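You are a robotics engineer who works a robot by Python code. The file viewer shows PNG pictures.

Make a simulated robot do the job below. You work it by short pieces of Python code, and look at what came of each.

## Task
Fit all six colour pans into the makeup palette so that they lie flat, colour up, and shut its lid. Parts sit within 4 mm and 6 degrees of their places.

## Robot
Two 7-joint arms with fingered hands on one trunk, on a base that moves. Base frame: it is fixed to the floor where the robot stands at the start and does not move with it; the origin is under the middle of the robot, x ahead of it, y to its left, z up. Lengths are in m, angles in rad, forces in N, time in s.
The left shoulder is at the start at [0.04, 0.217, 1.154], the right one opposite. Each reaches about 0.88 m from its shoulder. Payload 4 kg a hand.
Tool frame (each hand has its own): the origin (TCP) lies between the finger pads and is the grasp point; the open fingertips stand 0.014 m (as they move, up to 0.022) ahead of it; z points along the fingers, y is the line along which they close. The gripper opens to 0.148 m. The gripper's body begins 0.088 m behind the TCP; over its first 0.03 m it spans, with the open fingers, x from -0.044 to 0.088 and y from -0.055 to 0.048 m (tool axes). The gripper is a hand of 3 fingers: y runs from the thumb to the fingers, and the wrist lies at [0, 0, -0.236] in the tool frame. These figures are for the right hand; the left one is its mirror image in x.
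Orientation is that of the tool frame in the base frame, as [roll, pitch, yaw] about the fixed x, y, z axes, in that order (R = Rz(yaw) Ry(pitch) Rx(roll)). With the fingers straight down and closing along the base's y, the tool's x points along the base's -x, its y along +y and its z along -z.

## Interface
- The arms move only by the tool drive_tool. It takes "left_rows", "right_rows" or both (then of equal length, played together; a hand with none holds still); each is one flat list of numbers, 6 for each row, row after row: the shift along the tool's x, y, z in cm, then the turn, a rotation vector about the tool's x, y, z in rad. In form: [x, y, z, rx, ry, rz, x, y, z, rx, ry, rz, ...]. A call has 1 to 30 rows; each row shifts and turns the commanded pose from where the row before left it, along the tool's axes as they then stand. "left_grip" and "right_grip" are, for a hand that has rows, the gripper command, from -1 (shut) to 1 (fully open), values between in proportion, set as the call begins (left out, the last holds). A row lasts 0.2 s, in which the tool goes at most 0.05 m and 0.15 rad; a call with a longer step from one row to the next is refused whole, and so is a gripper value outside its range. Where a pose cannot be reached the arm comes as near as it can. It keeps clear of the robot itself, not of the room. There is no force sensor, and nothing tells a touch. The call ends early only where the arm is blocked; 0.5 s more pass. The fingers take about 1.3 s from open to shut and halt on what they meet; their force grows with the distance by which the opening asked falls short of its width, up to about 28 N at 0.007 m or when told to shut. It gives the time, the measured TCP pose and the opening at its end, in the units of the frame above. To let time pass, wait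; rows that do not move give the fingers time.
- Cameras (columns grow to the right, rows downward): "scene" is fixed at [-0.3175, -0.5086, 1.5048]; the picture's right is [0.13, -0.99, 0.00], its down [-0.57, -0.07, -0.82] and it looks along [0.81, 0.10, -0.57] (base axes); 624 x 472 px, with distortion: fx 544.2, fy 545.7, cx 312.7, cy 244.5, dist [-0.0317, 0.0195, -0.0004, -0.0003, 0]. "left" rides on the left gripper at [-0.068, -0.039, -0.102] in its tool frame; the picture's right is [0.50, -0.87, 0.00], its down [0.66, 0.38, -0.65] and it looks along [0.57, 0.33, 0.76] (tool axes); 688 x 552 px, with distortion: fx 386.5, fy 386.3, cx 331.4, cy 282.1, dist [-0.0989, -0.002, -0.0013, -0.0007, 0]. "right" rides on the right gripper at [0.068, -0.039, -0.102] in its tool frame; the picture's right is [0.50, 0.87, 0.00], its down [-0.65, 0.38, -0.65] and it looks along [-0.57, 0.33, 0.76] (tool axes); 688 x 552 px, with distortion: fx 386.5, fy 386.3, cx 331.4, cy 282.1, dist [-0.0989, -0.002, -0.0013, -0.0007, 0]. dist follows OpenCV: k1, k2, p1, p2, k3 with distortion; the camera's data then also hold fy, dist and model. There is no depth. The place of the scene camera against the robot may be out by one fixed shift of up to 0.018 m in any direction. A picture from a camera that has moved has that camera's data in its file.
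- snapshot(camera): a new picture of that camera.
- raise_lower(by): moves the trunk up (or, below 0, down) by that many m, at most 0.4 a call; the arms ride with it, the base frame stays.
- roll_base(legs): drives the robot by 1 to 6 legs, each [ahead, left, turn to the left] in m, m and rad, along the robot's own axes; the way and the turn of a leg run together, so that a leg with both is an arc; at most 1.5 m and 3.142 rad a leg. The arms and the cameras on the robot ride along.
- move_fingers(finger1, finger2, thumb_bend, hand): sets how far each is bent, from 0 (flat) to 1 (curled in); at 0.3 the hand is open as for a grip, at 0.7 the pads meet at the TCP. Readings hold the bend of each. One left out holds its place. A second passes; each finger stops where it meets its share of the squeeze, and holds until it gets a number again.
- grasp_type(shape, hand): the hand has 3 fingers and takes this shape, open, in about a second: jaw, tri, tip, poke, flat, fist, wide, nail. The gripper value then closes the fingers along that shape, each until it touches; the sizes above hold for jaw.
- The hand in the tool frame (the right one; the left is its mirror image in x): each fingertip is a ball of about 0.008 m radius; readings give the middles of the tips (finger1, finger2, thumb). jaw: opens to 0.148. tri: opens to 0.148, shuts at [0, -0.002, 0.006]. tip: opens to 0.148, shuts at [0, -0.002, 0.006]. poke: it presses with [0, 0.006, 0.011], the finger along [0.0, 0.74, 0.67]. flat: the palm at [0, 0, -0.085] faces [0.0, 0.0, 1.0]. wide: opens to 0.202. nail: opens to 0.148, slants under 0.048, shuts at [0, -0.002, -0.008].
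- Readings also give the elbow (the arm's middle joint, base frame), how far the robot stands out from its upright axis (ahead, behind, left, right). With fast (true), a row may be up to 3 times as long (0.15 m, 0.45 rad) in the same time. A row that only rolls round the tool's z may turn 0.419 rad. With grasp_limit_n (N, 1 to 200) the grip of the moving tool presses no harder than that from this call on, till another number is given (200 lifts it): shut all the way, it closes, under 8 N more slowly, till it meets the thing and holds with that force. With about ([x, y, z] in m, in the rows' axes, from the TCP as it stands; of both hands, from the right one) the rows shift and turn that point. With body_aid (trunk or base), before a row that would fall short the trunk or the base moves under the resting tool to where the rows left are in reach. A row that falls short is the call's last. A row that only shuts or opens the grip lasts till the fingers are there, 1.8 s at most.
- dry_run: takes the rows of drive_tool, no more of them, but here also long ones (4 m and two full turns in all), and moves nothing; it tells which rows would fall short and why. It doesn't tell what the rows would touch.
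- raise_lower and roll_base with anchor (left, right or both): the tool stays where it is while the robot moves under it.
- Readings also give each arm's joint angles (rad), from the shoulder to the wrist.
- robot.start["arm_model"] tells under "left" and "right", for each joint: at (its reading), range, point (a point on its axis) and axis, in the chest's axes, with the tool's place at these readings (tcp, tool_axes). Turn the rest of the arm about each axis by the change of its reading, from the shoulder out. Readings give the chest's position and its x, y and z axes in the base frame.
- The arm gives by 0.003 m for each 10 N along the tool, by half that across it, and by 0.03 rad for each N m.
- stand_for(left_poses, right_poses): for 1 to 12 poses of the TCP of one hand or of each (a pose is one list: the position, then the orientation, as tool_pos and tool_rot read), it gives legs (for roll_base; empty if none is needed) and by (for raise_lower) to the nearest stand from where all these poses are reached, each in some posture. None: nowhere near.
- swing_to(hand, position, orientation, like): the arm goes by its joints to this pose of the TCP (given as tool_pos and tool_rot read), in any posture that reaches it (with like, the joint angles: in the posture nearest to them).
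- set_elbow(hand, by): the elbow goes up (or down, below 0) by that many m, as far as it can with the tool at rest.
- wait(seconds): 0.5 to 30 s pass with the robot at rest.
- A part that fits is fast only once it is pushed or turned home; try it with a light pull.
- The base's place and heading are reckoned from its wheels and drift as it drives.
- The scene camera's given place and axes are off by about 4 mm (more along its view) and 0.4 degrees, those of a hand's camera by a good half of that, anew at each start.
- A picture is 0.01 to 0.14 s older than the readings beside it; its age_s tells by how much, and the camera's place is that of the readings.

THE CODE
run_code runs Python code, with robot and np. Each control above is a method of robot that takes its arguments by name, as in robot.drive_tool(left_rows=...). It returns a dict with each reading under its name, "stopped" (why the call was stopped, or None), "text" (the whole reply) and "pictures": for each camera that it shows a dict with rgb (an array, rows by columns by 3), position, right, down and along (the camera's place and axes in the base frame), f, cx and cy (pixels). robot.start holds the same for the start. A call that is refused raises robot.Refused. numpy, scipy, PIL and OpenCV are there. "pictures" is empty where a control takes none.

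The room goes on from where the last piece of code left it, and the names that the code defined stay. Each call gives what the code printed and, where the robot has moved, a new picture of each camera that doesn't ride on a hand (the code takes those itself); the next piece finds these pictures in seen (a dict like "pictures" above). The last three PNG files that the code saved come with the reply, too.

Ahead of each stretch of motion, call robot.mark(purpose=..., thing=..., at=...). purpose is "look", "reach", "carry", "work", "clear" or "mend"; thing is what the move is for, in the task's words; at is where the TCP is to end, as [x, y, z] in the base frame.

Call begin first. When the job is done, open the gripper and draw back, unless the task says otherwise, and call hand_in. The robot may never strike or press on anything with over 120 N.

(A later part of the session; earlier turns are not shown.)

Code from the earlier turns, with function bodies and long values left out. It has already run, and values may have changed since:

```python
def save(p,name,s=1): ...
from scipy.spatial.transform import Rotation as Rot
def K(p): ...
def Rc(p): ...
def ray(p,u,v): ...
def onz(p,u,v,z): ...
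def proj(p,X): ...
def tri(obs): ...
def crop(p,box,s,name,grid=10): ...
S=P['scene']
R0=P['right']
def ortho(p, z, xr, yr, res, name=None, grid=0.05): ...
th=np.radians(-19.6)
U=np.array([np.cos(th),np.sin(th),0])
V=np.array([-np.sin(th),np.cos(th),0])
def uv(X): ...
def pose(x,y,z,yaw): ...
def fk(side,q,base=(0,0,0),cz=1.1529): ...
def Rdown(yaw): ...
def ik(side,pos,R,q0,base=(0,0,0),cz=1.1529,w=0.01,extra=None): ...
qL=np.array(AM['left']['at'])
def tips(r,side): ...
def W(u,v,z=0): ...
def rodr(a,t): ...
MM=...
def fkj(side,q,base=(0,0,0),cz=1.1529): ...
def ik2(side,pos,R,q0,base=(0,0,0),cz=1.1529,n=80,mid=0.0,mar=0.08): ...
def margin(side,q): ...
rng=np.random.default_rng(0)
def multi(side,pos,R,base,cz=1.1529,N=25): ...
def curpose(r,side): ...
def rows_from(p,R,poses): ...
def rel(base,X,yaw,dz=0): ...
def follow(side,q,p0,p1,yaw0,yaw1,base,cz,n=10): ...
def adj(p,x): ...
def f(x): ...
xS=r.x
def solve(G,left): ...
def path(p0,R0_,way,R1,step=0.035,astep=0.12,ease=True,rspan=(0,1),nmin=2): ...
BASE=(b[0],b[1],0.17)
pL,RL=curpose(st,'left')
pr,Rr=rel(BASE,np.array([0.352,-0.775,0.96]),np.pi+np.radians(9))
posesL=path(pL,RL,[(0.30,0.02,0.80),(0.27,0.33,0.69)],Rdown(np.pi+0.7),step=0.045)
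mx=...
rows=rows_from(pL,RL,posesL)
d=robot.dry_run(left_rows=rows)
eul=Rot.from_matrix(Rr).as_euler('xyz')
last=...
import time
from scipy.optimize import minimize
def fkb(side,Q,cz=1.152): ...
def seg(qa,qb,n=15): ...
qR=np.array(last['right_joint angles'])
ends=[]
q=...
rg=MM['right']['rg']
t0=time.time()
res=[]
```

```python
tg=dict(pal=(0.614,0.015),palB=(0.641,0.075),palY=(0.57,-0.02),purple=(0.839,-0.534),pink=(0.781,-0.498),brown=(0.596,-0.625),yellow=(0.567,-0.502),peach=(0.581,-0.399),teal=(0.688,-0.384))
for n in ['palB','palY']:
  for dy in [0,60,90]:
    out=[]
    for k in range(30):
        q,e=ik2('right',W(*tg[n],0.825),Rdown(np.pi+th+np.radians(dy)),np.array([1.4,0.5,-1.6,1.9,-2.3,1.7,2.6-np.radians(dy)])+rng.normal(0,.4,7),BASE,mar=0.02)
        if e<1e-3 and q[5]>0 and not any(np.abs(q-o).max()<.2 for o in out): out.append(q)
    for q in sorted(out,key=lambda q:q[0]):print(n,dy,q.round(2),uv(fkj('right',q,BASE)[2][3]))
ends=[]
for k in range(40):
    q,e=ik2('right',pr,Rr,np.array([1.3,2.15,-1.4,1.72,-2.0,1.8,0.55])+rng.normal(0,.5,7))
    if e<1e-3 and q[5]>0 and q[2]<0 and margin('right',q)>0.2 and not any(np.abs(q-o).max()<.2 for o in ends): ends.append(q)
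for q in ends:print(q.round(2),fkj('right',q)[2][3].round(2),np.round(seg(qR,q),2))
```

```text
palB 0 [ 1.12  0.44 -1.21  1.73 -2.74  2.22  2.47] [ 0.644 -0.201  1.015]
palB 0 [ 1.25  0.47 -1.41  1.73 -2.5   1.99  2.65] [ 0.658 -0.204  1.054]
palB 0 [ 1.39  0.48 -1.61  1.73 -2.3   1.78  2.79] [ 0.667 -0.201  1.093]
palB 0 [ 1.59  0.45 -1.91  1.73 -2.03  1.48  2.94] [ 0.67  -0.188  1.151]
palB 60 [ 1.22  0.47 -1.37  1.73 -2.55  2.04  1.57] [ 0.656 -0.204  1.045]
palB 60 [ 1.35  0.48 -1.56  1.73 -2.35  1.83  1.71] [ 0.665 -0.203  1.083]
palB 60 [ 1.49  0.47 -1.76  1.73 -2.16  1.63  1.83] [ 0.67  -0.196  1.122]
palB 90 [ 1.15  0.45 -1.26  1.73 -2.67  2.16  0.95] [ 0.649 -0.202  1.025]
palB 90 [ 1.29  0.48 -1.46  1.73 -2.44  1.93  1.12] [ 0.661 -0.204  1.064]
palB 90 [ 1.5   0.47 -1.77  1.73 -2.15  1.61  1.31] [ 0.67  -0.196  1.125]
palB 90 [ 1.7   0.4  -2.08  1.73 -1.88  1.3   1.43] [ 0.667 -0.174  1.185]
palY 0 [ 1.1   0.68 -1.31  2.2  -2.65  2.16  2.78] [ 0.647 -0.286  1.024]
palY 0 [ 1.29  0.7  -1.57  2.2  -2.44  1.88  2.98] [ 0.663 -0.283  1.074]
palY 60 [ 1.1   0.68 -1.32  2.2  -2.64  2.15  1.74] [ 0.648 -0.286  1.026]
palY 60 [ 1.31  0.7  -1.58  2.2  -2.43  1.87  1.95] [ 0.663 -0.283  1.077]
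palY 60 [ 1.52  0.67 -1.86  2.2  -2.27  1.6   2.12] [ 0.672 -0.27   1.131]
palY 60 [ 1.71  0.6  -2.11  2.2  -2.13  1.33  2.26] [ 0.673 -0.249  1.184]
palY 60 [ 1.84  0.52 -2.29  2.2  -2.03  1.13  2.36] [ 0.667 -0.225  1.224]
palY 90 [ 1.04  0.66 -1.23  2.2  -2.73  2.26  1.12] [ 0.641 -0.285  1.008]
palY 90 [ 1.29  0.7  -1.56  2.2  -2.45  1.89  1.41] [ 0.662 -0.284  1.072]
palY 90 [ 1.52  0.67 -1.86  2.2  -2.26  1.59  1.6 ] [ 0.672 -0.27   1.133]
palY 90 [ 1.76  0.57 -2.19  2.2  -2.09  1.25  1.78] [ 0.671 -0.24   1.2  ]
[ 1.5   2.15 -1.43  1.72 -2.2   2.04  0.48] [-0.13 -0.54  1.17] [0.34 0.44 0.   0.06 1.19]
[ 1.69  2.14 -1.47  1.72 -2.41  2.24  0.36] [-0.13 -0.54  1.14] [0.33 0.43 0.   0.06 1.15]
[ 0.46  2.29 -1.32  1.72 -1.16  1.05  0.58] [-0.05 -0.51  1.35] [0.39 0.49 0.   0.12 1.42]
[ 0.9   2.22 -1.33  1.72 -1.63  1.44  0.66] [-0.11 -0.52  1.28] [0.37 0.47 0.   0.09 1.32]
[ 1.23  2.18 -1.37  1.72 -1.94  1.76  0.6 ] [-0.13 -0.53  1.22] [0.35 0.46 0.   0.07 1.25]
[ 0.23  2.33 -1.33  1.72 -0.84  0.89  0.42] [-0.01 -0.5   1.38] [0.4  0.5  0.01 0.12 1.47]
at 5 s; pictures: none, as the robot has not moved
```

```python
def segB(Qa,Qb,n=11):
    N=len(Qa);s=np.linspace(0,1,n)[None,:,None]
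    Q=Qa[:,None]+(Qb-Qa)[:,None]*s
    T,Rq,pts=fkb('right',Q.reshape(-1,7));T=T.reshape(N,n,3);pts=pts.reshape(N,n,7,3)
    a=T[:,:1];b=T[:,-1:]
    s2=np.clip(((T-a)*(b-a)).sum(-1)/(((b-a)**2).sum(-1)+1e-9),0,1)[...,None]
    dev=np.linalg.norm(T-(a+(b-a)*s2),axis=-1).max(1)
    sink=np.minimum(a[:,0,2],b[:,0,2])-T[...,2].min(1)
    X=np.concatenate([T,pts[:,:,3],pts[:,:,5],(pts[:,:,3]+pts[:,:,5])/2,(T+pts[:,:,5])/2],1)
    u=X@U;v=X@V
    pen=np.maximum(0,np.minimum(u-0.39,0.98-X[...,2])).max(1)+np.maximum(0,-0.75-v).max(1)+np.maximum(0,-0.22-u).max(1)
    pen+=np.maximum(0,np.minimum(X[...,1]+0.28,0.3-np.abs(X[...,0]))).max(1)
    ln=np.linalg.norm(np.diff(T,axis=1),axis=-1).sum(1)
    return np.stack([dev,sink,pen,ln],1)
def cem(qe,seed,mu,iters=25):
    g=np.random.default_rng(seed);mu=np.array(mu,float);C=np.eye(7)*0.6**2
    for it in range(iters):
        Q=np.clip(g.multivariate_normal(mu,C,500),rg[:,0]+.15,rg[:,1]-.15)
        a=segB(np.tile(qR,(500,1)),Q);b=segB(Q,np.tile(qe,(500,1)))
        c=sum(20*np.maximum(0,x[:,0]-.18)+20*np.maximum(0,x[:,1]-.03)+20*x[:,2]+x[:,3] for x in (a,b))+0.1*(np.abs(Q-qR).max(1)+np.abs(Q-qe).max(1))
        i=np.argsort(c)[:50];mu=Q[i].mean(0);C=np.cov(Q[i].T)*1.3+1e-5*np.eye(7)
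    return c[i[0]],Q[i[0]],a[i[0]],b[i[0]]
EA=[np.array(x) for x in ([1.11,2.19,-1.36,1.72,2.3,-1.64,-1.53],[1.67,2.14,-1.46,1.72,2.33,-2.21,-1.19])]
EB=[np.array(x) for x in ([1.23,2.18,-1.37,1.72,-1.94,1.76,0.6],)]
for qe,mus in [(e,[[-0.2,0.6,0,2.1,1.2,0,-1.6],[0,1.2,0.5,1.8,1.5,-0.5,-1.6],[0.8,0.8,1.3,1.8,0,-2,-2]]) for e in EA]+[(EB[0],[[0,1,0.7,1.8,-0.5,2.5,-1],[0.8,1,1,1.2,-0.5,2.5,-1]])]:
    for k,mu in enumerate(mus):
        c,qm,a,b=cem(qe,k,mu); f_=fkj('right',qm)
        print(round(c,2),qm.round(2),qe.round(2),a.round(2),b.round(2),f_[0].round(2),f_[2][3].round(2))
```

```text
1.94 [ 0.14  1.44  0.02  0.38  0.38  1.86 -1.75] [ 1.11  2.19 -1.36  1.72  2.3  -1.64 -1.53] [0.18 0.   0.   0.63] [0.18 0.   0.   0.78] [ 0.25 -0.83  1.31] [ 0.08 -0.58  1.11]
1.94 [ 0.03  1.45  0.08  0.38  0.45  1.81 -1.44] [ 1.11  2.19 -1.36  1.72  2.3  -1.64 -1.53] [0.17 0.   0.   0.62] [0.18 0.   0.   0.77] [ 0.24 -0.84  1.31] [ 0.07 -0.58  1.11]
2.53 [ 1.04  2.38  0.4   1.34  1.39 -2.35 -2.41] [ 1.11  2.19 -1.36  1.72  2.3  -1.64 -1.53] [0.18 0.   0.   1.11] [0.18 0.   0.   0.81] [-0.23 -0.68  1.56] [-0.18 -0.46  1.31]
1.97 [-0.06  1.48  0.14  0.49  0.72  1.7  -1.36] [ 1.67  2.14 -1.46  1.72  2.33 -2.21 -1.19] [0.17 0.   0.   0.62] [0.18 0.   0.   0.76] [ 0.24 -0.85  1.33] [ 0.07 -0.58  1.12]
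1.96 [-0.36  1.53 -0.01  0.48  0.93  1.8  -1.08] [ 1.67  2.14 -1.46  1.72  2.33 -2.21 -1.19] [0.17 0.   0.   0.62] [0.17 0.   0.   0.7 ] [ 0.26 -0.86  1.29] [ 0.06 -0.58  1.13]
2.23 [ 1.7   2.22  0.48  1.21  2.23 -2.23 -2.85] [ 1.67  2.14 -1.46  1.72  2.33 -2.21 -1.19] [0.17 0.   0.   0.94] [0.15 0.   0.   0.67] [-0.22 -0.67  1.43] [-0.19 -0.5   1.15]
1.06 [ 0.4   1.78 -0.29  2.36 -1.27  2.71 -0.48] [ 1.23  2.18 -1.37  1.72 -1.94  1.76  0.6 ] [0.09 0.   0.   0.33] [0.09 0.   0.   0.46] [ 0.06 -0.33  1.16] [ 0.04 -0.57  1.23]
1.07 [ 0.77  1.97 -0.31  2.34 -1.28  2.69 -0.43] [ 1.23  2.18 -1.37  1.72 -1.94  1.76  0.6 ] [0.09 0.   0.   0.34] [0.09 0.   0.   0.46] [ 0.05 -0.33  1.18] [-0.03 -0.55  1.27]
at 5 s; pictures: none, as the robot has not moved
```

```python
# an arc of constant twist that ends at BASE
h=BASE[2]; A=np.array([[np.sin(h),np.cos(h)-1],[1-np.cos(h),np.sin(h)]])/h
leg=np.linalg.solve(A,np.array(BASE[:2])-[0,-0.0019]); print(leg)
at=rodr([0,0,1],h)@np.array(last['right_tool_pos'])+[BASE[0],BASE[1],0]
robot.mark(purpose='reach',thing='stand that reaches the colour pans and the makeup palette',at=[float(x) for x in at])
r=robot.roll_base(legs=[[float(leg[0]),float(leg[1]),h]]); print(r['text']); last=r
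R1=robot.snapshot(camera='right')['pictures']['right']; save(R1,'right.png',1.5)
```

```text
[ 0.12298114 -0.13430025]
clock: 7.1
left_tool_pos: [0.3391, 0.2487, 0.6905]
left_tool_rot: [3.14, -0.002, -2.269]
left_finger_gap: 0.1479
left_shape: jaw
left_bend: [0.3, 0.3, 0.3]
left_fingertips: [[-0.0717, 0.041, 0.0062], [0.0713, 0.0413, 0.0061], [-0.0001, -0.0819, 0.0059]]
left_joint angles: [0.991, 1.229, -1.822, 2.253, -2.655, 1.325, -0.021]
left_elbow: [0.1958, 0.4495, 1.0694]
right_tool_pos: [0.2614, -0.6112, 1.1046]
right_tool_rot: [-3.14, -0.003, -2.972]
right_finger_gap: 0.1479
right_shape: jaw
right_bend: [0.3, 0.3, 0.3]
right_fingertips: [[0.0713, 0.0411, 0.0051], [-0.07, 0.042, 0.0059], [0.0003, -0.0831, 0.0054]]
right_joint angles: [1.99, 0.538, 0.883, 2.248, 0.305, 2.066, -2.07]
right_elbow: [0.5068, -0.4869, 1.2899]
trunk travel left (down, up): [-0.325, 0.181]
robot x, y, heading: [0.1309, -0.1215, 0.171]
stands out: [0.375, 0.276, 0.621, 0.594]
chest position: [0.1336, -0.1221, 1.1527]
chest axes: [[0.9856, 0.1691, -0.0022], [-0.1691, 0.9856, -0.0003], [0.0021, 0.0006, 1.0]]
at 7 s; pictures: scene, right.png
```

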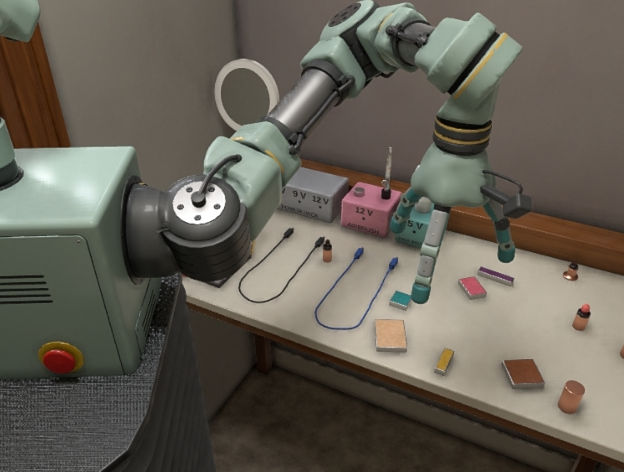

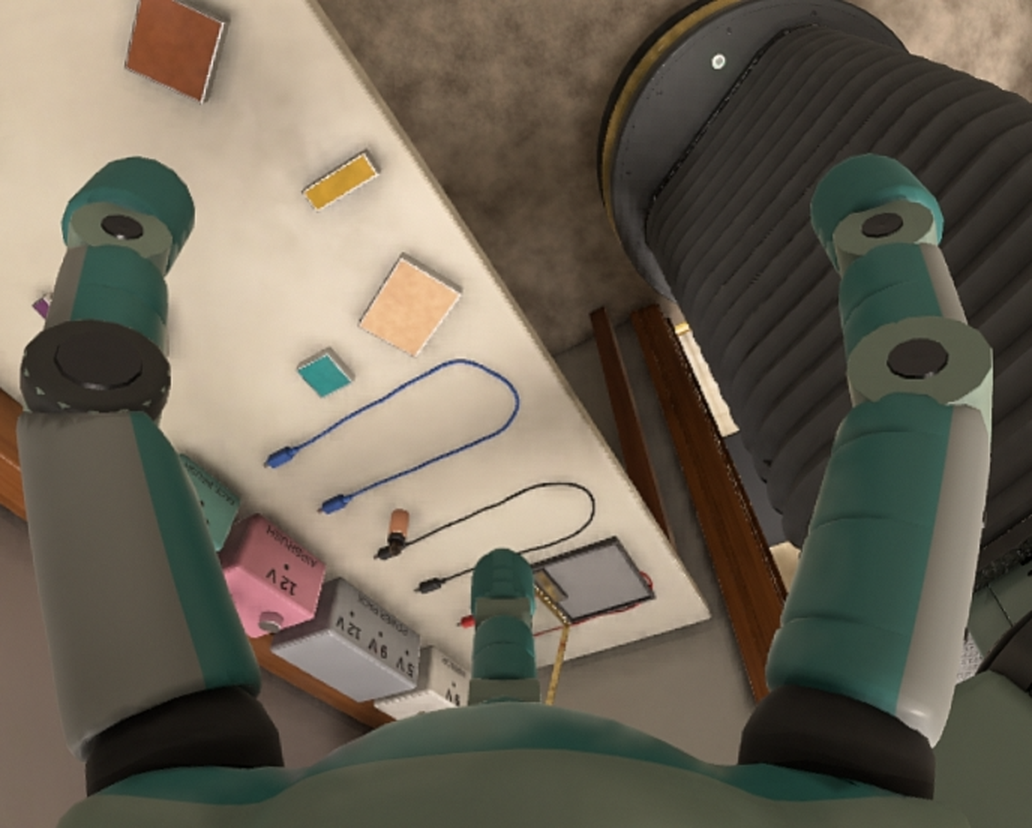

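```python
S1=seen['scene']
BASE=tuple(last['robot x, y, heading'])
crop(R1,(70,0,320,280),4,'a.png',10)
crop(R1,(335,340,485,480),7,'b.png',10)
crop(adj(S1,xS),(365,235,560,395),6,'c.png',10)
print(proj(adj(S1,xS),tips(last,'right')))
```

```text
[[420.53293445 293.24624929]
 [397.9179112  225.45471582]
 [507.13175206 253.47018496]]
at 7 s; pictures: a.png, b.png, c.png
```

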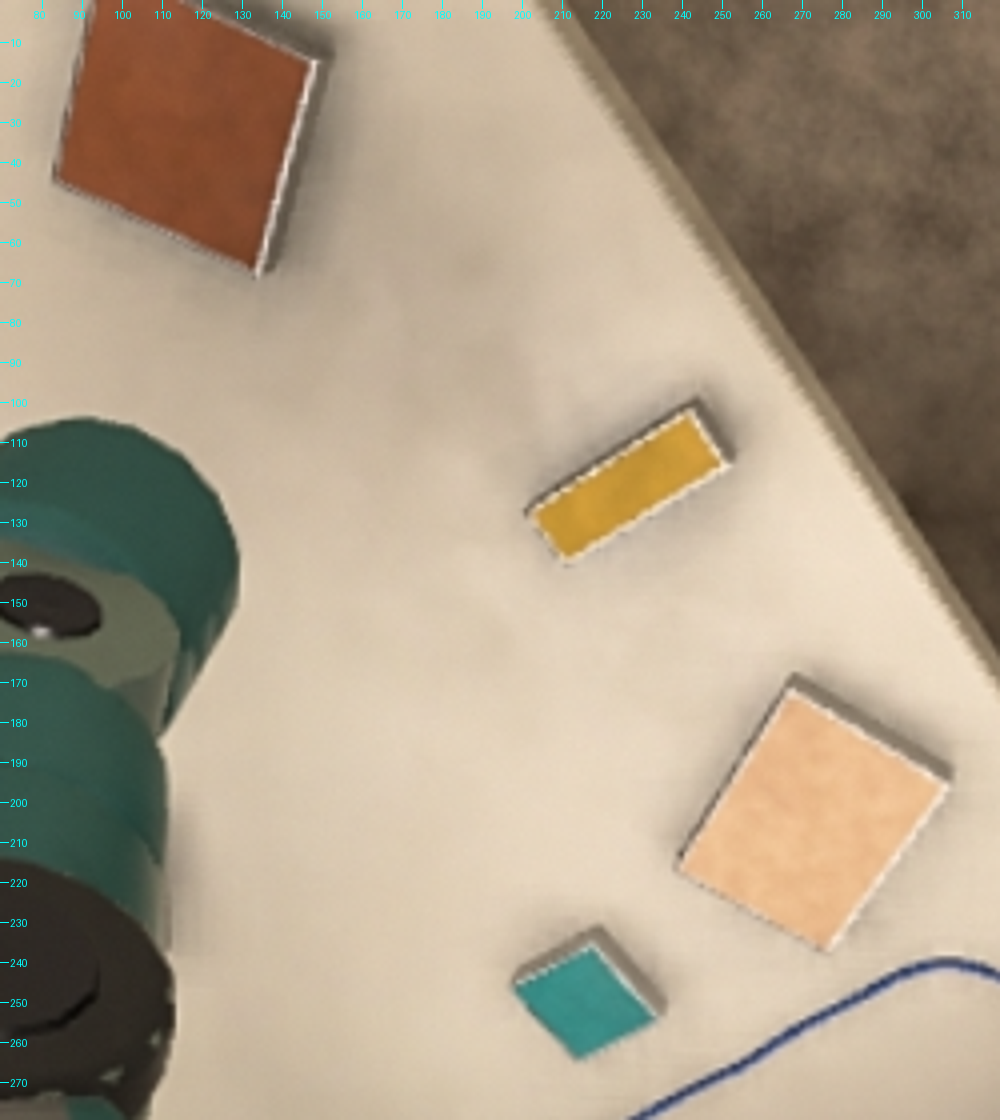

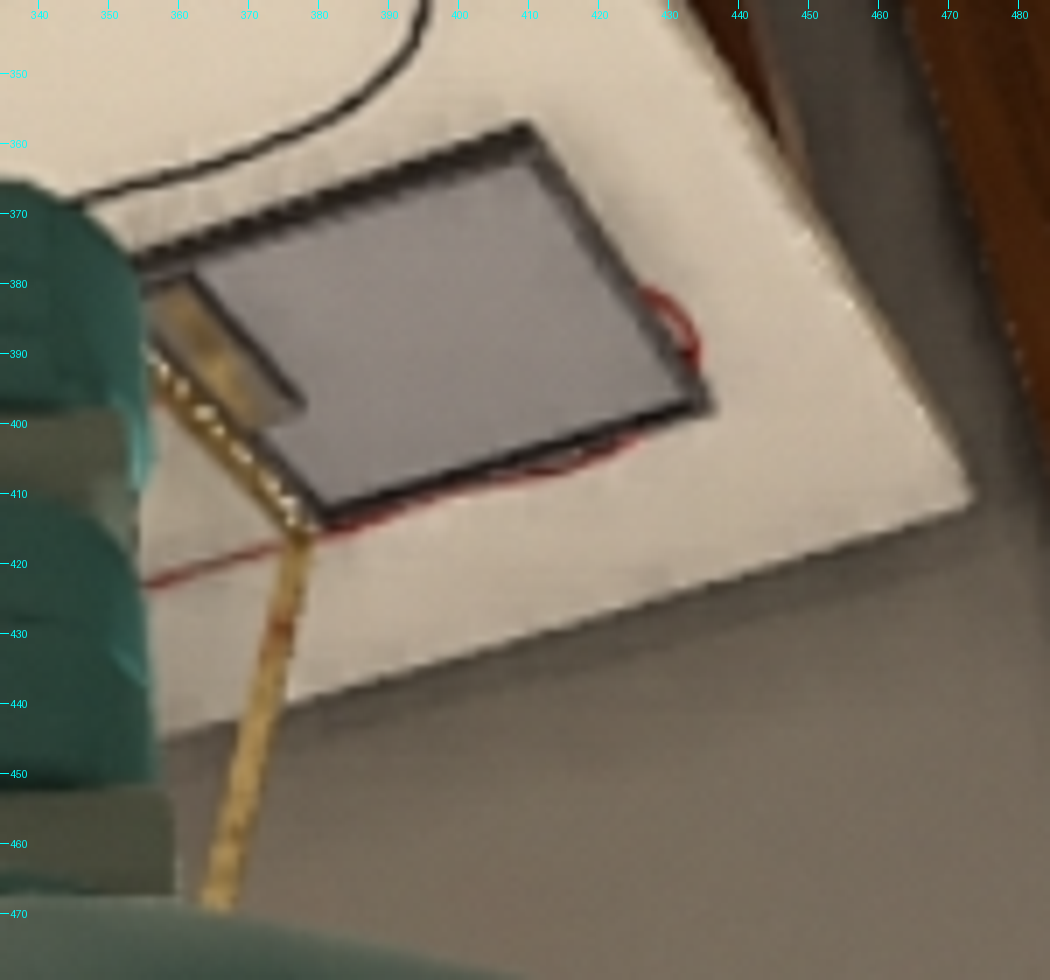

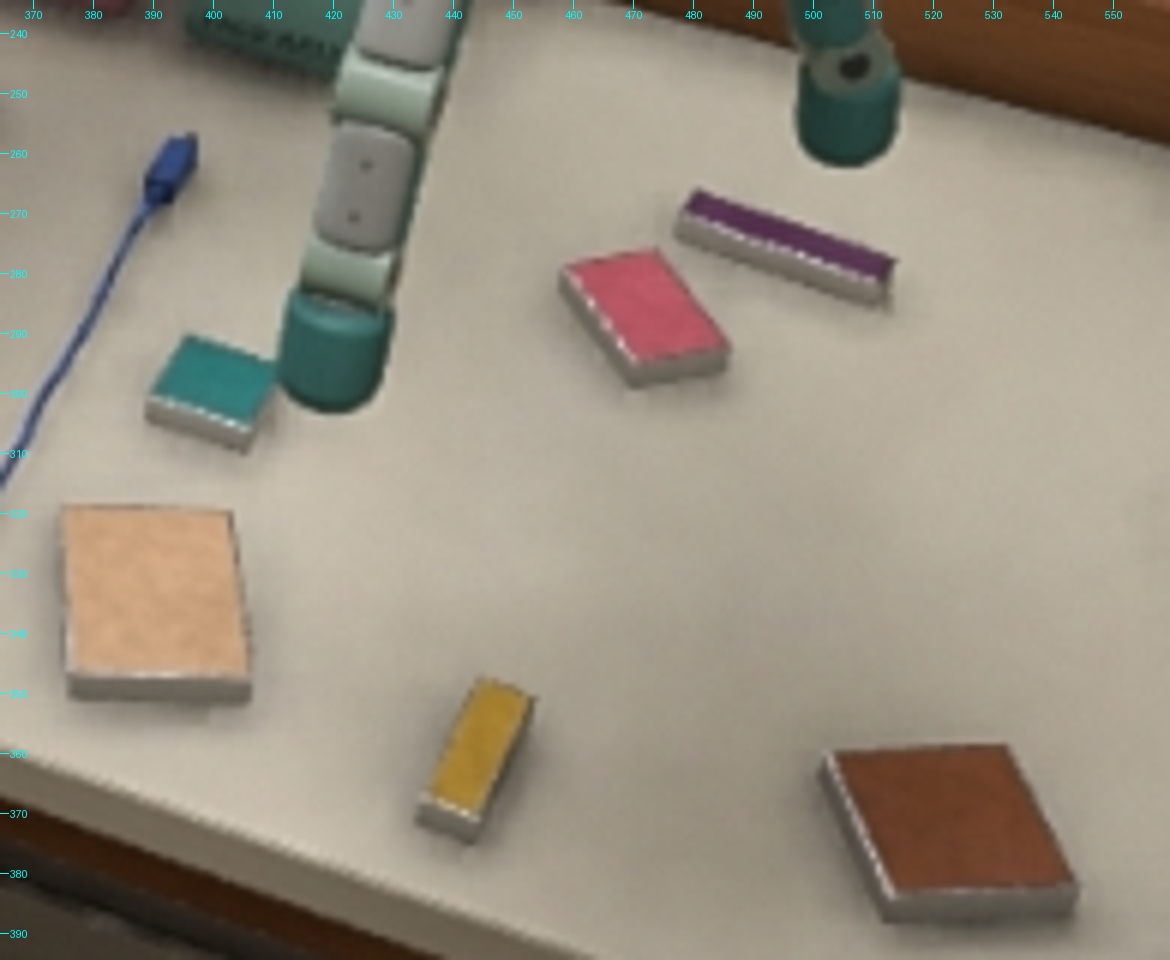

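```python
S2=adj(S1,xS)
C={'peach':[((267.5,171.5),(405.7,347),(146,273.5)),((307,196),(375.7,346.5),(182.5,286)),((276,237.5),(374.7,318.7),(172.5,317)),((238.5,216.5),(403,319.3),(138.5,306))],
'brown':[((148.5,14.5),(512,383),None),((134,69),(502,360),None),((82.5,44),(532.3,358.5),None)],
'teal':[((217.5,235.5),(406,305.7),None),((233.5,254),(388.7,301),None),((214,264.5),(395.7,290),None)],
'yellow':[((242.5,101),(444.5,370),None),((251.5,115.5),(435,366.7),None),((211,140.5),(444.5,347.3),None),((201.5,127.5),(453.7,350.5),None)]}
for n,cs in C.items():
    Xs=[]
    for a,b,c in cs:
        X,e=tri([(R1,*a),(S2,*b)]); Xs.append(X); print(n,X.round(4),e, tri([(R1,*a),(R0,*c)])[0].round(4) if c else '')
    print('  sides',np.linalg.norm(np.diff(Xs,axis=0),axis=1).round(4))
for a,b in [((410,358.5),(218.5,284)),((436.5,398),(166,266)),((379,415.5),(200.5,236.5)),((377.5,398.5),(216,249))]:
    X,e=tri([(R1,*a),(adj(S,xS),*b)]); print('pal',X.round(4),uv(X),e)
Bm=rodr([0,0,1],BASE[2]);Bo=np.array([BASE[0],BASE[1],0])
def segB(Qa,Qb,n=11):
    N=len(Qa);s=np.linspace(0,1,n)[None,:,None]
    Q=Qa[:,None]+(Qb-Qa)[:,None]*s
    T,Rq,pts=fkb('right',Q.reshape(-1,7));T=T.reshape(N,n,3);pts=pts.reshape(N,n,7,3)
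    a=T[:,:1];b=T[:,-1:]
    s2=np.clip(((T-a)*(b-a)).sum(-1)/(((b-a)**2).sum(-1)+1e-9),0,1)[...,None]
    dev=np.linalg.norm(T-(a+(b-a)*s2),axis=-1).max(1)
    sink=np.minimum(a[:,0,2],b[:,0,2])-T[...,2].min(1)
    X=np.concatenate([T,pts[:,:,3],pts[:,:,5],(pts[:,:,3]+pts[:,:,5])/2,(T+pts[:,:,5])/2],1)
    Xw=X@Bm.T+Bo;u=Xw@U;v=Xw@V
    zlim=np.where(u>0.75,1.1,0.95)
    pen=np.maximum(0,np.minimum(u-0.39,zlim-X[...,2])).max(1)+np.maximum(0,-0.72-v).max(1)+np.maximum(0,u-0.9).max(1)+np.maximum(0,v-0.03).max(1)
    pen+=np.maximum(0,np.minimum(X[...,1]+0.28,0.3-np.abs(X[...,0]))).max(1)
    ln=np.linalg.norm(np.diff(T,axis=1),axis=-1).sum(1)
    return np.stack([dev,sink,pen,ln],1)
qR=np.array(last['right_joint angles'])
ph=np.array([0.352,-0.775,0.97]);Rh=Rdown(np.pi+np.radians(9))
EA=[ik2('right',ph,Rh,q,BASE)[0] for q in EA]
for qe in EA:
    for k,mu in enumerate([[0.1,1.44,0,0.4,0.4,1.8,-1.7],[1.2,0.8,0,0.4,0.4,1.5,-1.7],[1.3,0.9,0,0.4,1,0,-1.7],[1.5,0.8,0,0.3,0,-1,-1.7]]):
        c,qm,a,b=cem(qe,k,mu,30); f_=fkj('right',qm,BASE)
        print(round(c,2),qm.round(2),qe.round(2),a.round(2),b.round(2),uv(f_[0]),uv(f_[2][5]),uv(f_[2][3]))
```

```text
peach [ 0.3839 -0.5987  0.8118] [array([0.3, 0.6]), array([0.3, 0.2])] [ 0.3836 -0.5993  0.8115]
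peach [ 0.3813 -0.5469  0.8093] [array([0.1, 0.3]), array([0.2, 0.2])] [ 0.3791 -0.5487  0.8129]
peach [ 0.4493 -0.5427  0.8115] [array([0. , 0.1]), array([0.1, 0.1])] [ 0.4467 -0.5446  0.8142]
peach [ 0.4515 -0.5943  0.8137] [array([0.1, 0.3]), array([0.1, 0.1])] [ 0.4513 -0.595   0.8129]
  sides [0.0519 0.0682 0.0516]
brown [ 0.3235 -0.7681  0.8132] [array([0.5, 0.4]), array([0.4, 0. ])] 
brown [ 0.3766 -0.7605  0.8089] [array([-0.2, -0.2]), array([-0.1, -0. ])] 
brown [ 0.3842 -0.8117  0.811 ] [array([-0.2, -0.1]), array([-0.1,  0. ])] 
  sides [0.0538 0.0518]
teal [ 0.4924 -0.6003  0.8116] [array([0. , 0.1]), array([0., 0.])] 
teal [ 0.5109 -0.5684  0.8036] [array([0.1, 0.3]), array([0.1, 0.1])] 
teal [ 0.5365 -0.5812  0.8111] [array([0.1, 0.4]), array([0.1, 0.2])] 
  sides [0.0377 0.0296]
yellow [ 0.3356 -0.6603  0.8161] [array([-0. , -0.1]), array([-0., -0.])] 
yellow [ 0.3427 -0.6456  0.8142] [array([0., 0.]), array([0., 0.])] 
yellow [ 0.3914 -0.6648  0.8122] [array([-0., -0.]), array([-0., -0.])] 
yellow [ 0.3849 -0.6795  0.8132] [array([-0.2, -0.3]), array([-0.2, -0.1])] 
  sides [0.0164 0.0524 0.0161]
pal [ 0.5132 -0.2314  0.8063] [ 0.561 -0.046  0.806] [array([-0.1,  1.6]), array([0.3, 1.3])]
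pal [ 0.5602 -0.1054  0.8063] [0.563 0.089 0.806] [array([-0. ,  0.1]), array([0. , 0.1])]
pal [ 0.6737 -0.1459  0.8065] [0.684 0.089 0.806] [array([-0.1,  0.4]), array([0. , 0.4])]
pal [ 0.6289 -0.1943  0.8086] [0.658 0.028 0.809] [array([-0.1,  0.3]), array([0. , 0.3])]
2.1 [ 0.94  1.31  0.43  0.29 -0.44  1.84 -2.58] [ 1.09  2.19 -1.32  1.7   2.33 -1.67 -1.53] [0.18 0.   0.   0.63] [0.18 0.   0.   0.93] [ 0.737 -0.69   1.371] [ 0.742 -0.711  1.137] [ 0.55  -0.508  1.129]
2.1 [ 0.96  1.31  0.4   0.28 -0.45  1.86 -2.85] [ 1.09  2.19 -1.32  1.7   2.33 -1.67 -1.53] [0.18 0.   0.   0.63] [0.18 0.   0.   0.92] [ 0.738 -0.685  1.371] [ 0.746 -0.708  1.137] [ 0.552 -0.506  1.13 ]
2.11 [ 1.12  1.24  0.38  0.27 -0.5   1.93 -1.61] [ 1.09  2.19 -1.32  1.7   2.33 -1.67 -1.53] [0.18 0.   0.   0.62] [0.18 0.   0.   0.94] [ 0.741 -0.668  1.371] [ 0.777 -0.677  1.138] [ 0.572 -0.487  1.132]
2.13 [ 1.29  1.17  0.33  0.24 -0.52  1.97 -1.82] [ 1.09  2.19 -1.32  1.7   2.33 -1.67 -1.53] [0.18 0.   0.   0.61] [0.18 0.   0.   0.95] [ 0.746 -0.652  1.38 ] [ 0.808 -0.642  1.153] [ 0.59  -0.467  1.146]
2.02 [ 0.49  1.43  0.43  0.51  0.18  1.41 -1.8 ] [ 1.64  2.13 -1.42  1.7   2.36 -2.24 -1.19] [0.18 0.   0.   0.67] [0.17 0.   0.   0.82] [ 0.75  -0.717  1.423] [ 0.72  -0.719  1.189] [ 0.519 -0.534  1.133]
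2.08 [ 1.01  1.18  0.42  0.53 -0.1   1.59 -2.85] [ 1.64  2.13 -1.42  1.7   2.36 -2.24 -1.19] [0.17 0.   0.   0.62] [0.17 0.   0.   0.91] [ 0.738 -0.686  1.399] [ 0.79  -0.649  1.172] [ 0.579 -0.477  1.111]
2.12 [ 1.29  0.98  0.52  0.67 -0.23  1.39 -2.08] [ 1.64  2.13 -1.42  1.7   2.36 -2.24 -1.19] [0.18 0.   0.   0.65] [0.17 0.   0.   0.95] [ 0.755 -0.646  1.445] [ 0.829 -0.572  1.234] [ 0.624 -0.415  1.128]
2.06 [ 0.71  1.29  0.49  0.52 -0.09  1.62 -2.37] [ 1.64  2.13 -1.42  1.7   2.36 -2.24 -1.19] [0.17 0.   0.   0.61] [0.18 0.   0.   0.89] [ 0.73  -0.69   1.393] [ 0.748 -0.694  1.158] [ 0.545 -0.51   1.107]
at 7 s; pictures: none, as the robot has not moved
```

```python
t0=time.time();res=[]
for k in range(40):
    qe=EA[k%2]; mu=rng.uniform([-0.8,0,-1.5,0.3,-1,-2,-2.8],[2.5,2.4,1.5,2.4,2.6,2.5,0.5])
    c,qm,a,b=cem(qe,k,mu,22);res.append((c,qm,qe,a,b))
    if time.time()-t0>50:break
res.sort(key=lambda x:x[0]);print(len(res))
for c,qm,qe,a,b in res[:12]:
    f_=fkj('right',qm,BASE);print(round(c,2),qm.round(2),qe[0].round(2),a.round(2),b.round(2),uv(f_[0]),uv(f_[2][5]),uv(f_[2][3]))
```

```text
40
1.93 [ 0.18  2.41 -1.76  2.36 -0.75  2.69 -0.05] 1.09 [0.15 0.   0.   0.5 ] [0.16 0.01 0.   0.73] [ 0.416 -0.311  1.223] [ 0.418 -0.525  1.124] [ 0.39  -0.495  1.401]
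2.02 [ 0.47  1.46  0.39  0.52  0.23  1.44 -2.85] 1.64 [0.18 0.   0.   0.66] [0.18 0.   0.   0.82] [ 0.744 -0.71   1.435] [ 0.719 -0.719  1.201] [ 0.516 -0.536  1.141]
2.03 [ 0.51  1.37  0.48  0.49  0.04  1.6  -1.33] 1.64 [0.17 0.   0.   0.62] [0.17 0.   0.   0.85] [ 0.735 -0.705  1.395] [ 0.726 -0.717  1.16 ] [ 0.526 -0.527  1.118]
2.04 [ 0.66  1.34  0.44  0.55  0.03  1.51 -1.57] 1.64 [0.18 0.   0.   0.64] [0.17 0.   0.   0.85] [ 0.739 -0.698  1.412] [ 0.741 -0.699  1.176] [ 0.536 -0.519  1.116]
2.05 [ 0.58  1.31  0.57  0.56 -0.11  1.54 -1.11] 1.64 [0.18 0.   0.   0.63] [0.17 0.   0.   0.87] [ 0.74  -0.686  1.398] [ 0.737 -0.702  1.163] [ 0.535 -0.518  1.105]
2.08 [ 0.85  1.16  0.63  0.71 -0.25  1.47 -1.  ] 1.64 [0.18 0.   0.   0.63] [0.18 0.   0.   0.93] [ 0.732 -0.659  1.414] [ 0.769 -0.654  1.182] [ 0.571 -0.481  1.089]
2.08 [-0.12  2.06 -0.53  1.3   1.83  2.48 -1.62] 1.64 [0.18 0.   0.   0.66] [0.18 0.   0.   0.74] [ 0.767 -0.642  1.426] [ 0.766 -0.532  1.217] [ 0.504 -0.503  1.309]
2.08 [-0.1   2.07 -0.52  1.27  1.98  2.35 -2.82] 1.64 [0.18 0.   0.   0.68] [0.18 0.   0.   0.74] [ 0.768 -0.657  1.436] [ 0.767 -0.535  1.235] [ 0.501 -0.503  1.314]
2.09 [-0.1   2.07 -0.52  1.27  1.97  2.35 -2.85] 1.64 [0.18 0.   0.   0.68] [0.18 0.   0.   0.74] [ 0.769 -0.655  1.438] [ 0.767 -0.536  1.235] [ 0.501 -0.502  1.314]
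2.1 [ 0.98  1.3   0.38  0.27 -0.44  1.89 -0.22] 1.09 [0.18 0.   0.   0.62] [0.18 0.   0.   0.92] [ 0.738 -0.684  1.368] [ 0.749 -0.705  1.133] [ 0.555 -0.504  1.13 ]
2.1 [ 0.9   1.31  0.51  0.32 -0.48  1.8  -2.81] 1.09 [0.18 0.   0.   0.63] [0.18 0.   0.   0.93] [ 0.737 -0.689  1.375] [ 0.739 -0.713  1.141] [ 0.549 -0.509  1.126]
2.1 [ 1.    1.3   0.34  0.25 -0.46  1.93 -2.01] 1.09 [0.18 0.   0.   0.62] [0.18 0.   0.   0.92] [ 0.737 -0.676  1.366] [ 0.751 -0.703  1.132] [ 0.556 -0.503  1.132]
at 7 s; pictures: none, as the robot has not moved
```

```python
tg=dict(pal=(0.621,0.021),palB=(0.648,0.08),palP=(0.594,0.08),palY=(0.576,-0.014),palU=(0.62,-0.03),purple=(0.839,-0.534),pink=(0.781,-0.498),brown=(0.596,-0.625),yellow=(0.567,-0.502),peach=(0.581,-0.399),teal=(0.688,-0.384))
def standat(su,sv,h):
    s=W(su,sv); b=s-rodr([0,0,1],h)@np.array([0.04,-0.2145,0]); return (b[0],b[1],h)
def virt(base,X,yaw,dz=0):
    p,R=rel(base,X,yaw,dz); return Bm@p+Bo,Bm@R
p0,Rr0=curpose(last,'right')
for su,sv,h in [(0.31,-0.24,0.55),(0.29,-0.31,0.6),(0.29,-0.31,0.75),(0.28,-0.35,0.9)]:
    base=standat(su,sv,h); print('stand',np.round(base,3),uv(np.array([base[0],base[1],0])),'left elbow',uv(rodr([0,0,1],h)@np.array([0.16,0.55,1.07])+[base[0],base[1],0]))
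    seq=[('brown',0.93),('brown',0.82),('brown',0.9),('peach',0.92),('palY',0.92),('palB',0.9),('palB',0.82),('palP',0.82),('palU',0.82),('palU',0.92),('pink',0.92),('purple',0.82),('teal',0.9),('peach',0.82)]
    r=robot.dry_run(right_rows=rows_from(p0,Rr0,[virt(base,W(*tg[n],z),np.pi+th) for n,z in seq])); print(r['text'].split('\n')[0])
    for n in ['palB','palP','palU']:
        q,e=ik2('right',W(*tg[n],0.82),Rdown(np.pi+th),[1.9,-0.1,2.2,1.6,1,1.3,0.8],base,mid=0.2,mar=0.0); print('   ',n,q.round(2),round(e,3),round(margin('right',q),2),uv(fkj('right',q,base)[2][3]))
```

```text
stand [ 0.065 -0.168  0.55 ] [ 0.118 -0.136  0.   ] left elbow [-0.21   0.333  1.07 ]
right hand would fall short: row 5, 6, 8 (row 5: the arm would meet the robot's body; short by 0.024 m and 0.0 rad; another posture of the arm reaches the last pose; with body_aid the robot looks for a place from which the rows are in reach)
    palB [ 1.89 -0.35  2.45  1.69  1.02  0.94  1.13] 0.0 0.05 [0.44  0.091 1.242]
    palP [ 1.97 -0.4   2.57  1.86  1.13  0.82  1.12] 0.013 0.0 [0.414 0.093 1.265]
    palU [ 1.92 -0.29  2.42  2.07  1.36  0.89  0.59] 0.0 0.11 [0.459 0.079 1.256]
stand [ 0.015 -0.235  0.6  ] [ 0.093 -0.216  0.   ] left elbow [-0.258  0.237  1.07 ]
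right hand would fall short: row 5 (row 5: the arm would meet the robot's body; short by 0.045 m and 0.0 rad; another posture of the arm reaches the last pose; with body_aid the robot looks for a place from which the rows are in reach)
    palB [ 1.76 -0.34  2.3   1.37  0.89  1.15  1.35] 0.0 0.06 [0.415 0.031 1.201]
    palP [ 1.88 -0.39  2.51  1.55  0.9   0.95  1.41] 0.0 0.01 [0.387 0.033 1.238]
    palU [ 1.88 -0.3   2.39  1.83  1.15  0.95  0.93] 0.0 0.1 [0.419 0.021 1.243]
stand [-0.006 -0.26   0.75 ] [ 0.081 -0.247  0.   ] left elbow [-0.333  0.149  1.07 ]
every row is in reach
    palB [ 1.66 -0.25  2.09  1.37  1.    1.31  1.25] 0.0 0.15 [0.398 0.039 1.174]
    palP [ 1.8  -0.32  2.32  1.55  0.99  1.08  1.32] 0.0 0.08 [0.368 0.042 1.216]
    palU [ 1.79 -0.23  2.21  1.83  1.19  1.11  0.85] 0.0 0.17 [0.4   0.034 1.215]
stand [-0.047 -0.322  0.9  ] [ 0.064 -0.319  0.   ] left elbow [-0.405  0.01   1.07 ]
every row is in reach
    palB [ 1.53 -0.1   1.87  1.15  1.03  1.53  1.32] 0.0 0.31 [ 0.392 -0.002  1.132]
    palP [ 1.63 -0.22  2.03  1.35  1.02  1.37  1.34] 0.0 0.18 [0.346 0.01  1.163]
    palU [ 1.66 -0.15  2.04  1.68  1.15  1.32  0.95] 0.0 0.25 [0.37  0.004 1.176]
at 7 s; pictures: scene
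```

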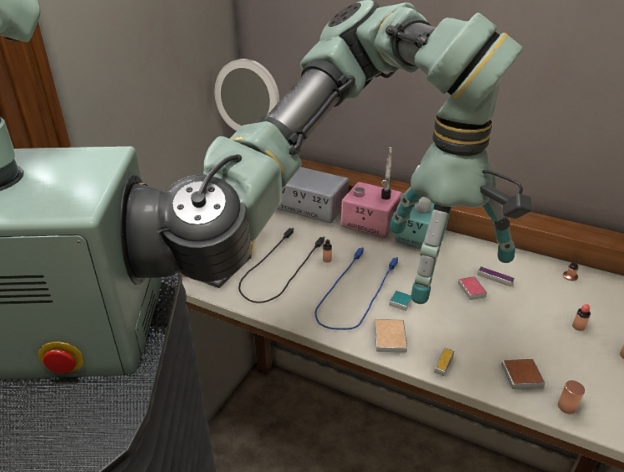

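```python
def segB(Qa,Qb,n=13):
    N=len(Qa);s=np.linspace(0,1,n)[None,:,None]
    Q=Qa[:,None]+(Qb-Qa)[:,None]*s
    T,Rq,pts=fkb('right',Q.reshape(-1,7));T=T.reshape(N,n,3);pts=pts.reshape(N,n,7,3)
    a=T[:,:1];b=T[:,-1:]
    s2=np.clip(((T-a)*(b-a)).sum(-1)/(((b-a)**2).sum(-1)+1e-9),0,1)[...,None]
    dev=np.linalg.norm(T-(a+(b-a)*s2),axis=-1).max(1)
    sink=np.minimum(a[:,0,2],b[:,0,2])-T[...,2].min(1)
    X=np.concatenate([T,pts[:,:,3],pts[:,:,5],(pts[:,:,3]+pts[:,:,5])/2,(T+pts[:,:,5])/2],1)
    Xw=X@Bm.T+Bo;u=Xw@U;v=Xw@V
    zlim=np.where(u>0.75,1.1,0.95)
    pen=np.maximum(0,np.minimum(u-0.39,zlim-X[...,2])).max(1)+np.maximum(0,-0.67-v).max(1)+np.maximum(0,u-0.88).max(1)+np.maximum(0,v-0.03).max(1)
    pen+=np.maximum(0,np.minimum(X[...,1]+0.28,0.3-np.abs(X[...,0]))).max(1)
    ln=np.linalg.norm(np.diff(T,axis=1),axis=-1).sum(1)
    return np.stack([dev+0.005,sink,pen,ln],1)
res=[]
EA2=[ik2('right',ph,Rh,q,BASE)[0] for q in ([1.4,2.15,-1.4,1.7,2.3,-1.95,-1.35],EA[1])]
for qe in EA2:
  for k,mu in enumerate([[1.0,1.18,0.42,0.53,-0.1,1.59,-1.8],[1.29,0.98,0.52,0.67,-0.23,1.39,-2.0],[-0.1,2.07,-0.52,1.27,1.98,2.35,-1.8],[0.7,1.29,0.49,0.52,-0.09,1.62,-1.8]]):
    c,qm,a,b=cem(qe,k,mu,35);res.append((c,qm,qe,a,b))
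res.sort(key=lambda x:x[0])
for c,qm,qe,a,b in res:
    f_=fkj('right',qm,BASE);print(round(c,2),qm.round(2),qe.round(2),a.round(2),b.round(2),uv(f_[0]),uv(f_[2][5]),uv(f_[2][3]))
c,qm,qe,a,b=res[0];qm[6]=-1.7
for qa,qb in [(qR,qm),(qm,qe)]:
    for s in np.linspace(0,1,7):
        f_=fkj('right',qa+(qb-qa)*s,BASE);print(uv(f_[0]),uv(f_[2][5]),uv(f_[2][3]))
```

```text
2.12 [ 1.02  1.11  0.69  0.71 -0.5   1.52 -1.82] [ 1.64  2.13 -1.42  1.7   2.36 -2.24 -1.19] [0.18 0.   0.   0.62] [0.18 0.   0.   0.96] [ 0.722 -0.643  1.427] [ 0.774 -0.647  1.197] [ 0.587 -0.464  1.1  ]
2.12 [ 1.03  1.11  0.7   0.71 -0.51  1.52 -2.82] [ 1.64  2.13 -1.42  1.7   2.36 -2.24 -1.19] [0.18 0.   0.   0.62] [0.18 0.   0.   0.96] [ 0.721 -0.645  1.427] [ 0.774 -0.648  1.197] [ 0.587 -0.464  1.1  ]
2.13 [-0.26  2.21 -0.73  1.32  1.97  2.63 -1.63] [ 1.64  2.13 -1.42  1.7   2.36 -2.24 -1.19] [0.18 0.   0.   0.7 ] [0.18 0.   0.   0.72] [ 0.754 -0.641  1.432] [ 0.753 -0.547  1.215] [ 0.517 -0.469  1.343]
2.16 [ 1.28  0.92  0.8   0.79 -0.66  1.42 -2.85] [ 1.64  2.13 -1.42  1.7   2.36 -2.24 -1.19] [0.18 0.   0.   0.63] [0.18 0.   0.   1.02] [ 0.727 -0.628  1.447] [ 0.805 -0.591  1.227] [ 0.628 -0.404  1.117]
2.19 [-0.41  2.34 -0.83  1.39  2.27  2.68 -2.6 ] [ 1.39  2.15 -1.37  1.7   2.32 -1.97 -1.35] [0.18 0.   0.   0.77] [0.18 0.   0.   0.71] [ 0.747 -0.633  1.427] [ 0.749 -0.53   1.215] [ 0.538 -0.424  1.365]
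2.4 [ 1.51  0.82  0.96  0.75 -1.17  1.59 -1.73] [ 1.39  2.15 -1.37  1.7   2.32 -1.97 -1.35] [0.18 0.   0.   0.64] [0.19 0.   0.   1.1 ] [ 0.739 -0.586  1.474] [ 0.821 -0.566  1.254] [ 0.646 -0.371  1.16 ]
2.4 [ 1.52  0.8   0.97  0.77 -1.17  1.57 -1.86] [ 1.39  2.15 -1.37  1.7   2.32 -1.97 -1.35] [0.18 0.   0.   0.64] [0.19 0.   0.   1.11] [ 0.74  -0.586  1.476] [ 0.822 -0.562  1.256] [ 0.648 -0.365  1.161]
2.4 [ 1.52  0.81  0.96  0.75 -1.17  1.59 -1.01] [ 1.39  2.15 -1.37  1.7   2.32 -1.97 -1.35] [0.18 0.   0.   0.64] [0.19 0.   0.   1.1 ] [ 0.74  -0.584  1.475] [ 0.823 -0.563  1.255] [ 0.646 -0.368  1.161]
[ 0.448 -0.485  1.105] [ 0.447 -0.485  1.341] [ 0.638 -0.287  1.296]
[ 0.404 -0.533  1.156] [ 0.508 -0.518  1.367] [ 0.651 -0.311  1.246]
[ 0.39  -0.572  1.236] [ 0.578 -0.544  1.376] [ 0.653 -0.339  1.201]
[ 0.419 -0.6    1.328] [ 0.65  -0.566  1.361] [ 0.646 -0.37   1.162]
[ 0.493 -0.616  1.405] [ 0.712 -0.588  1.323] [ 0.631 -0.402  1.131]
[ 0.602 -0.628  1.443] [ 0.756 -0.615  1.265] [ 0.611 -0.434  1.11 ]
[ 0.722 -0.643  1.427] [ 0.774 -0.647  1.197] [ 0.587 -0.464  1.1  ]
[ 0.722 -0.643  1.427] [ 0.774 -0.647  1.197] [ 0.587 -0.464  1.1  ]
[ 0.731 -0.666  1.541] [ 0.731 -0.645  1.307] [ 0.562 -0.497  1.14 ]
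[ 0.782 -0.664  1.586] [ 0.692 -0.625  1.372] [ 0.527 -0.528  1.168]
[ 0.857 -0.647  1.52 ] [ 0.665 -0.605  1.39 ] [ 0.483 -0.556  1.184]
[ 0.878 -0.635  1.339] [ 0.647 -0.598  1.364] [ 0.433 -0.58   1.185]
[ 0.778 -0.628  1.121] [ 0.626 -0.604  1.299] [ 0.377 -0.597  1.173]
[ 0.592 -0.612  0.97 ] [ 0.592 -0.612  1.206] [ 0.319 -0.604  1.147]
at 7 s; pictures: none, as the robot has not moved
```

```python
pm,Rm,_,_=fkj('right',qm,BASE)
fl=lambda a:[float(x) for x in a]
robot.mark(purpose='reach',thing='brown colour pan',at=fl(ph))
try:
    r=robot.swing_to(hand='right',position=fl(pm),orientation=fl(Rot.from_matrix(Rm).as_euler('xyz')),like=fl(qm)); print(r['text']); last=r
    pv=robot.snapshot(camera='right')['pictures']['right']; save(pv,'right.png'); print(pv['position'],pv['along'],pv['right'])
except robot.Refused as e: print('refused',e)
```

```text
refused it found no way there; nothing moved
at 7 s; pictures: scene
```

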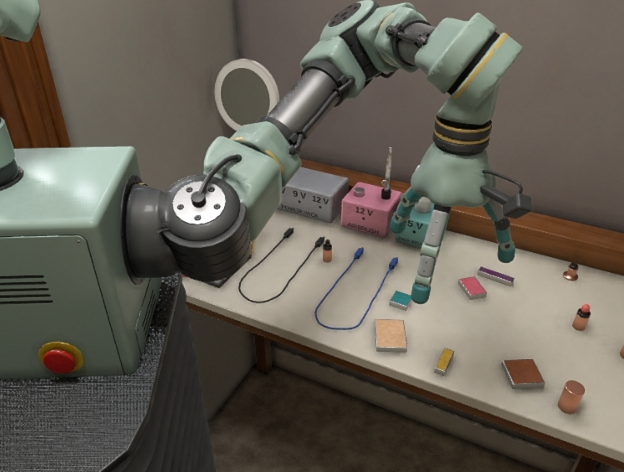

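```python
def tryswing(p,R,like):
    t0=time.time()
    try:
        r=robot.swing_to(hand='right',position=fl(p),orientation=fl(Rot.from_matrix(R).as_euler('xyz')),like=fl(like)); print(r['text']); return r
    except robot.Refused as e: print('refused',e,round(time.time()-t0,1),np.round(like,2)); return None
print(robot.dry_run(right_rows=rows_from(p0,Rr0,[(pm,Rm)]))['text'])
for q in [EA[0],EA2[0],EA[1]]:
    r=tryswing(ph,Rh,q)
    if r: last=r;break
```

```text
right hand would fall short: row 1 (row 1: joint 6 at its end (1 is at the shoulder); short by 0.238 m and 1.571 rad; another posture of the arm reaches the last pose; with body_aid the robot looks for a place from which the rows are in reach)
right fingertips at the last pose, as now bent (base frame): [[0.54, -0.867, 1.451], [0.441, -0.77, 1.421], [0.406, -0.907, 1.427]]
refused it found no way there; nothing moved 1.8 [ 1.09  2.19 -1.32  1.7   2.33 -1.67 -1.53]
refused it found no way there; nothing moved 1.4 [ 1.39  2.15 -1.37  1.7   2.32 -1.97 -1.35]
refused it found no way there; nothing moved 1.7 [ 1.64  2.13 -1.42  1.7   2.36 -2.24 -1.19]
at 7 s; pictures: scene
```

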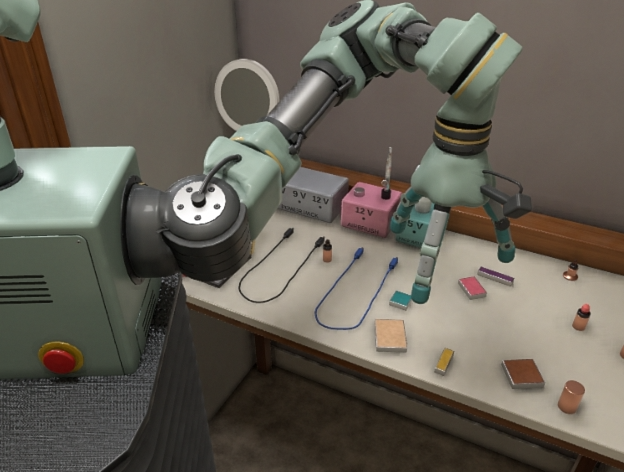

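```python
def segC(Qa,Qb,n=9):
    N=len(Qa);s=np.linspace(0,1,n)[None,:,None]
    Q=Qa[:,None]+(Qb-Qa)[:,None]*s
    T,Rq,pts=fkb('right',Q.reshape(-1,7));T=T.reshape(N,n,3);pts=pts.reshape(N,n,7,3);Z=Rq[:,:,2].reshape(N,n,3)
    a=T[:,:1];b=T[:,-1:]
    dev=np.linalg.norm(T-(a+(b-a)*s),axis=-1).max(1)
    sink=np.minimum(a[:,0,2],b[:,0,2])-T[...,2].min(1)
    X=np.concatenate([T,pts[:,:,5],(T+pts[:,:,5])/2,pts[:,:,3],(pts[:,:,3]+pts[:,:,5])/2],1)
    Xw=X@Bm.T+Bo;u=Xw@U;v=Xw@V
    zlim=np.where(u>0.78,1.08,0.94)
    pen=np.maximum(0,np.minimum(u-0.41,zlim-X[...,2])).max(1)+np.maximum(0,-0.69-v).max(1)+np.maximum(0,u-0.87).max(1)+np.maximum(0,v-0.03).max(1)+np.maximum(0,X[...,2]-1.4).max(1)
    pen+=np.maximum(0,np.minimum(X[...,1]+0.27,0.3-np.abs(X[...,0]))).max(1)
    pen+=np.maximum(0,0.26-np.linalg.norm(X[:,:3*n]-[0.04,-0.215,1.153],axis=-1)).max(1)
    ln=np.linalg.norm(np.diff(T,axis=1),axis=-1).sum(1)+0.1*np.linalg.norm(np.diff(Z,axis=1),axis=-1).sum(1)
    return np.stack([dev,sink,pen,ln],1)
def cemN(qe,seed,mu,iters=45,N=500,dv=0.15,sg=0.4):
    g=np.random.default_rng(seed);mu=np.array(mu,float)[:,:6];k=len(mu);mu=mu.ravel();C=np.eye(6*k)*sg**2
    q7=np.linspace(qR[6],qe[6],k+2)[1:-1]
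    for it in range(iters):
        Q=np.clip(g.multivariate_normal(mu,C,N).reshape(N,k,6),rg[:6,0]+.2,rg[:6,1]-.2)
        F=np.concatenate([np.tile(qR,(N,1,1)),np.concatenate([Q,np.tile(q7[None,:,None],(N,1,1))],2),np.tile(qe,(N,1,1))],1)
        ss=[segC(F[:,j],F[:,j+1]) for j in range(k+1)]
        c=sum(10*np.maximum(0,x[:,0]-dv)+10*np.maximum(0,x[:,1]-.02)+10*x[:,2]+x[:,3] for x in ss)+0.1*np.abs(np.diff(F,axis=1)).max(2).sum(1)
        i=np.argsort(c)[:60];E=Q[i].reshape(60,-1);mu=E.mean(0);C=0.4*C+0.6*np.cov(E.T)*1.35+1e-5*np.eye(6*k)
    return c[i[0]],F[i[0]],np.array([x[i[0]] for x in ss])
seeds=[[[0.7,0.6,1.0,1.9,0.9,1.2],[0.0,1.1,-0.3,2.0,1.6,-0.4]],
[[2.3,0.8,1.8,2.0,0,0],[0.3,0.6,0.8,1.6,0.2,-2.3]],
[[1.2,0.6,1.2,1.7,-0.3,-1.0],[-0.2,1.2,0.3,1.8,1.5,-2]],
[[1.2,0.6,1.2,1.0,0.3,0.5],[0.5,1.2,-0.5,1.0,1.3,-1.5]],
[[1.0,1.5,1.0,2.0,0.5,1.5],[0.0,2.0,-0.8,2.0,1.5,0.3]]]
res=[]
for k,mu in enumerate(seeds):
    c,F,ss=cemN(EA2[0],k,mu);res.append((c,F,ss));print(round(c,2));print(F[1:-1].round(2));print(ss.round(2).tolist(),[uv(fkj('right',q,BASE)[0]) for q in F[1:-1]])
```

```text
2.19
[[ 0.89  0.57  0.23  2.3   1.17  2.66 -1.83]
 [-0.52  2.37 -0.75  2.15  2.2   2.11 -1.59]]
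[[0.12, 0.0, 0.0, 0.58], [0.04, 0.0, 0.0, 0.3], [0.13, 0.0, 0.0, 0.61]] [array([ 0.753, -0.43 ,  1.215]), array([ 0.841, -0.472,  1.146])]
2.29
[[ 1.46 -0.2   1.39  2.11  0.74  0.29 -1.83]
 [-0.31  1.6   1.13  1.26  1.48 -1.96 -1.59]]
[[0.1, 0.0, 0.0, 0.5], [0.11, 0.0, 0.0, 0.58], [0.14, 0.0, 0.0, 0.56]] [array([ 0.681, -0.52 ,  1.176]), array([ 0.862, -0.637,  1.223])]
2.29
[[ 1.49 -0.2   1.37  2.09  0.71  0.38 -1.83]
 [-0.32  1.6   1.15  1.24  1.47 -1.96 -1.59]]
[[0.1, 0.0, 0.0, 0.48], [0.11, 0.0, 0.0, 0.59], [0.15, 0.0, 0.0, 0.56]] [array([ 0.675, -0.517,  1.178]), array([ 0.86 , -0.646,  1.219])]
2.29
[[ 1.48 -0.2   1.39  2.1   0.74  0.35 -1.83]
 [-0.34  1.61  1.14  1.23  1.47 -1.97 -1.59]]
[[0.1, 0.0, 0.0, 0.49], [0.11, 0.0, 0.0, 0.6], [0.15, 0.0, 0.0, 0.55]] [array([ 0.68 , -0.519,  1.172]), array([ 0.861, -0.643,  1.217])]
2.18
[[ 0.8   0.52  0.14  2.22  0.88  2.64 -1.83]
 [-0.94  2.35 -1.12  2.17  1.58  2.25 -1.59]]
[[0.11, 0.0, 0.0, 0.55], [0.07, 0.0, 0.0, 0.49], [0.08, 0.01, 0.0, 0.41]] [array([ 0.736, -0.42 ,  1.178]), array([ 0.756, -0.493,  0.999])]
at 7 s; pictures: none, as the robot has not moved
```

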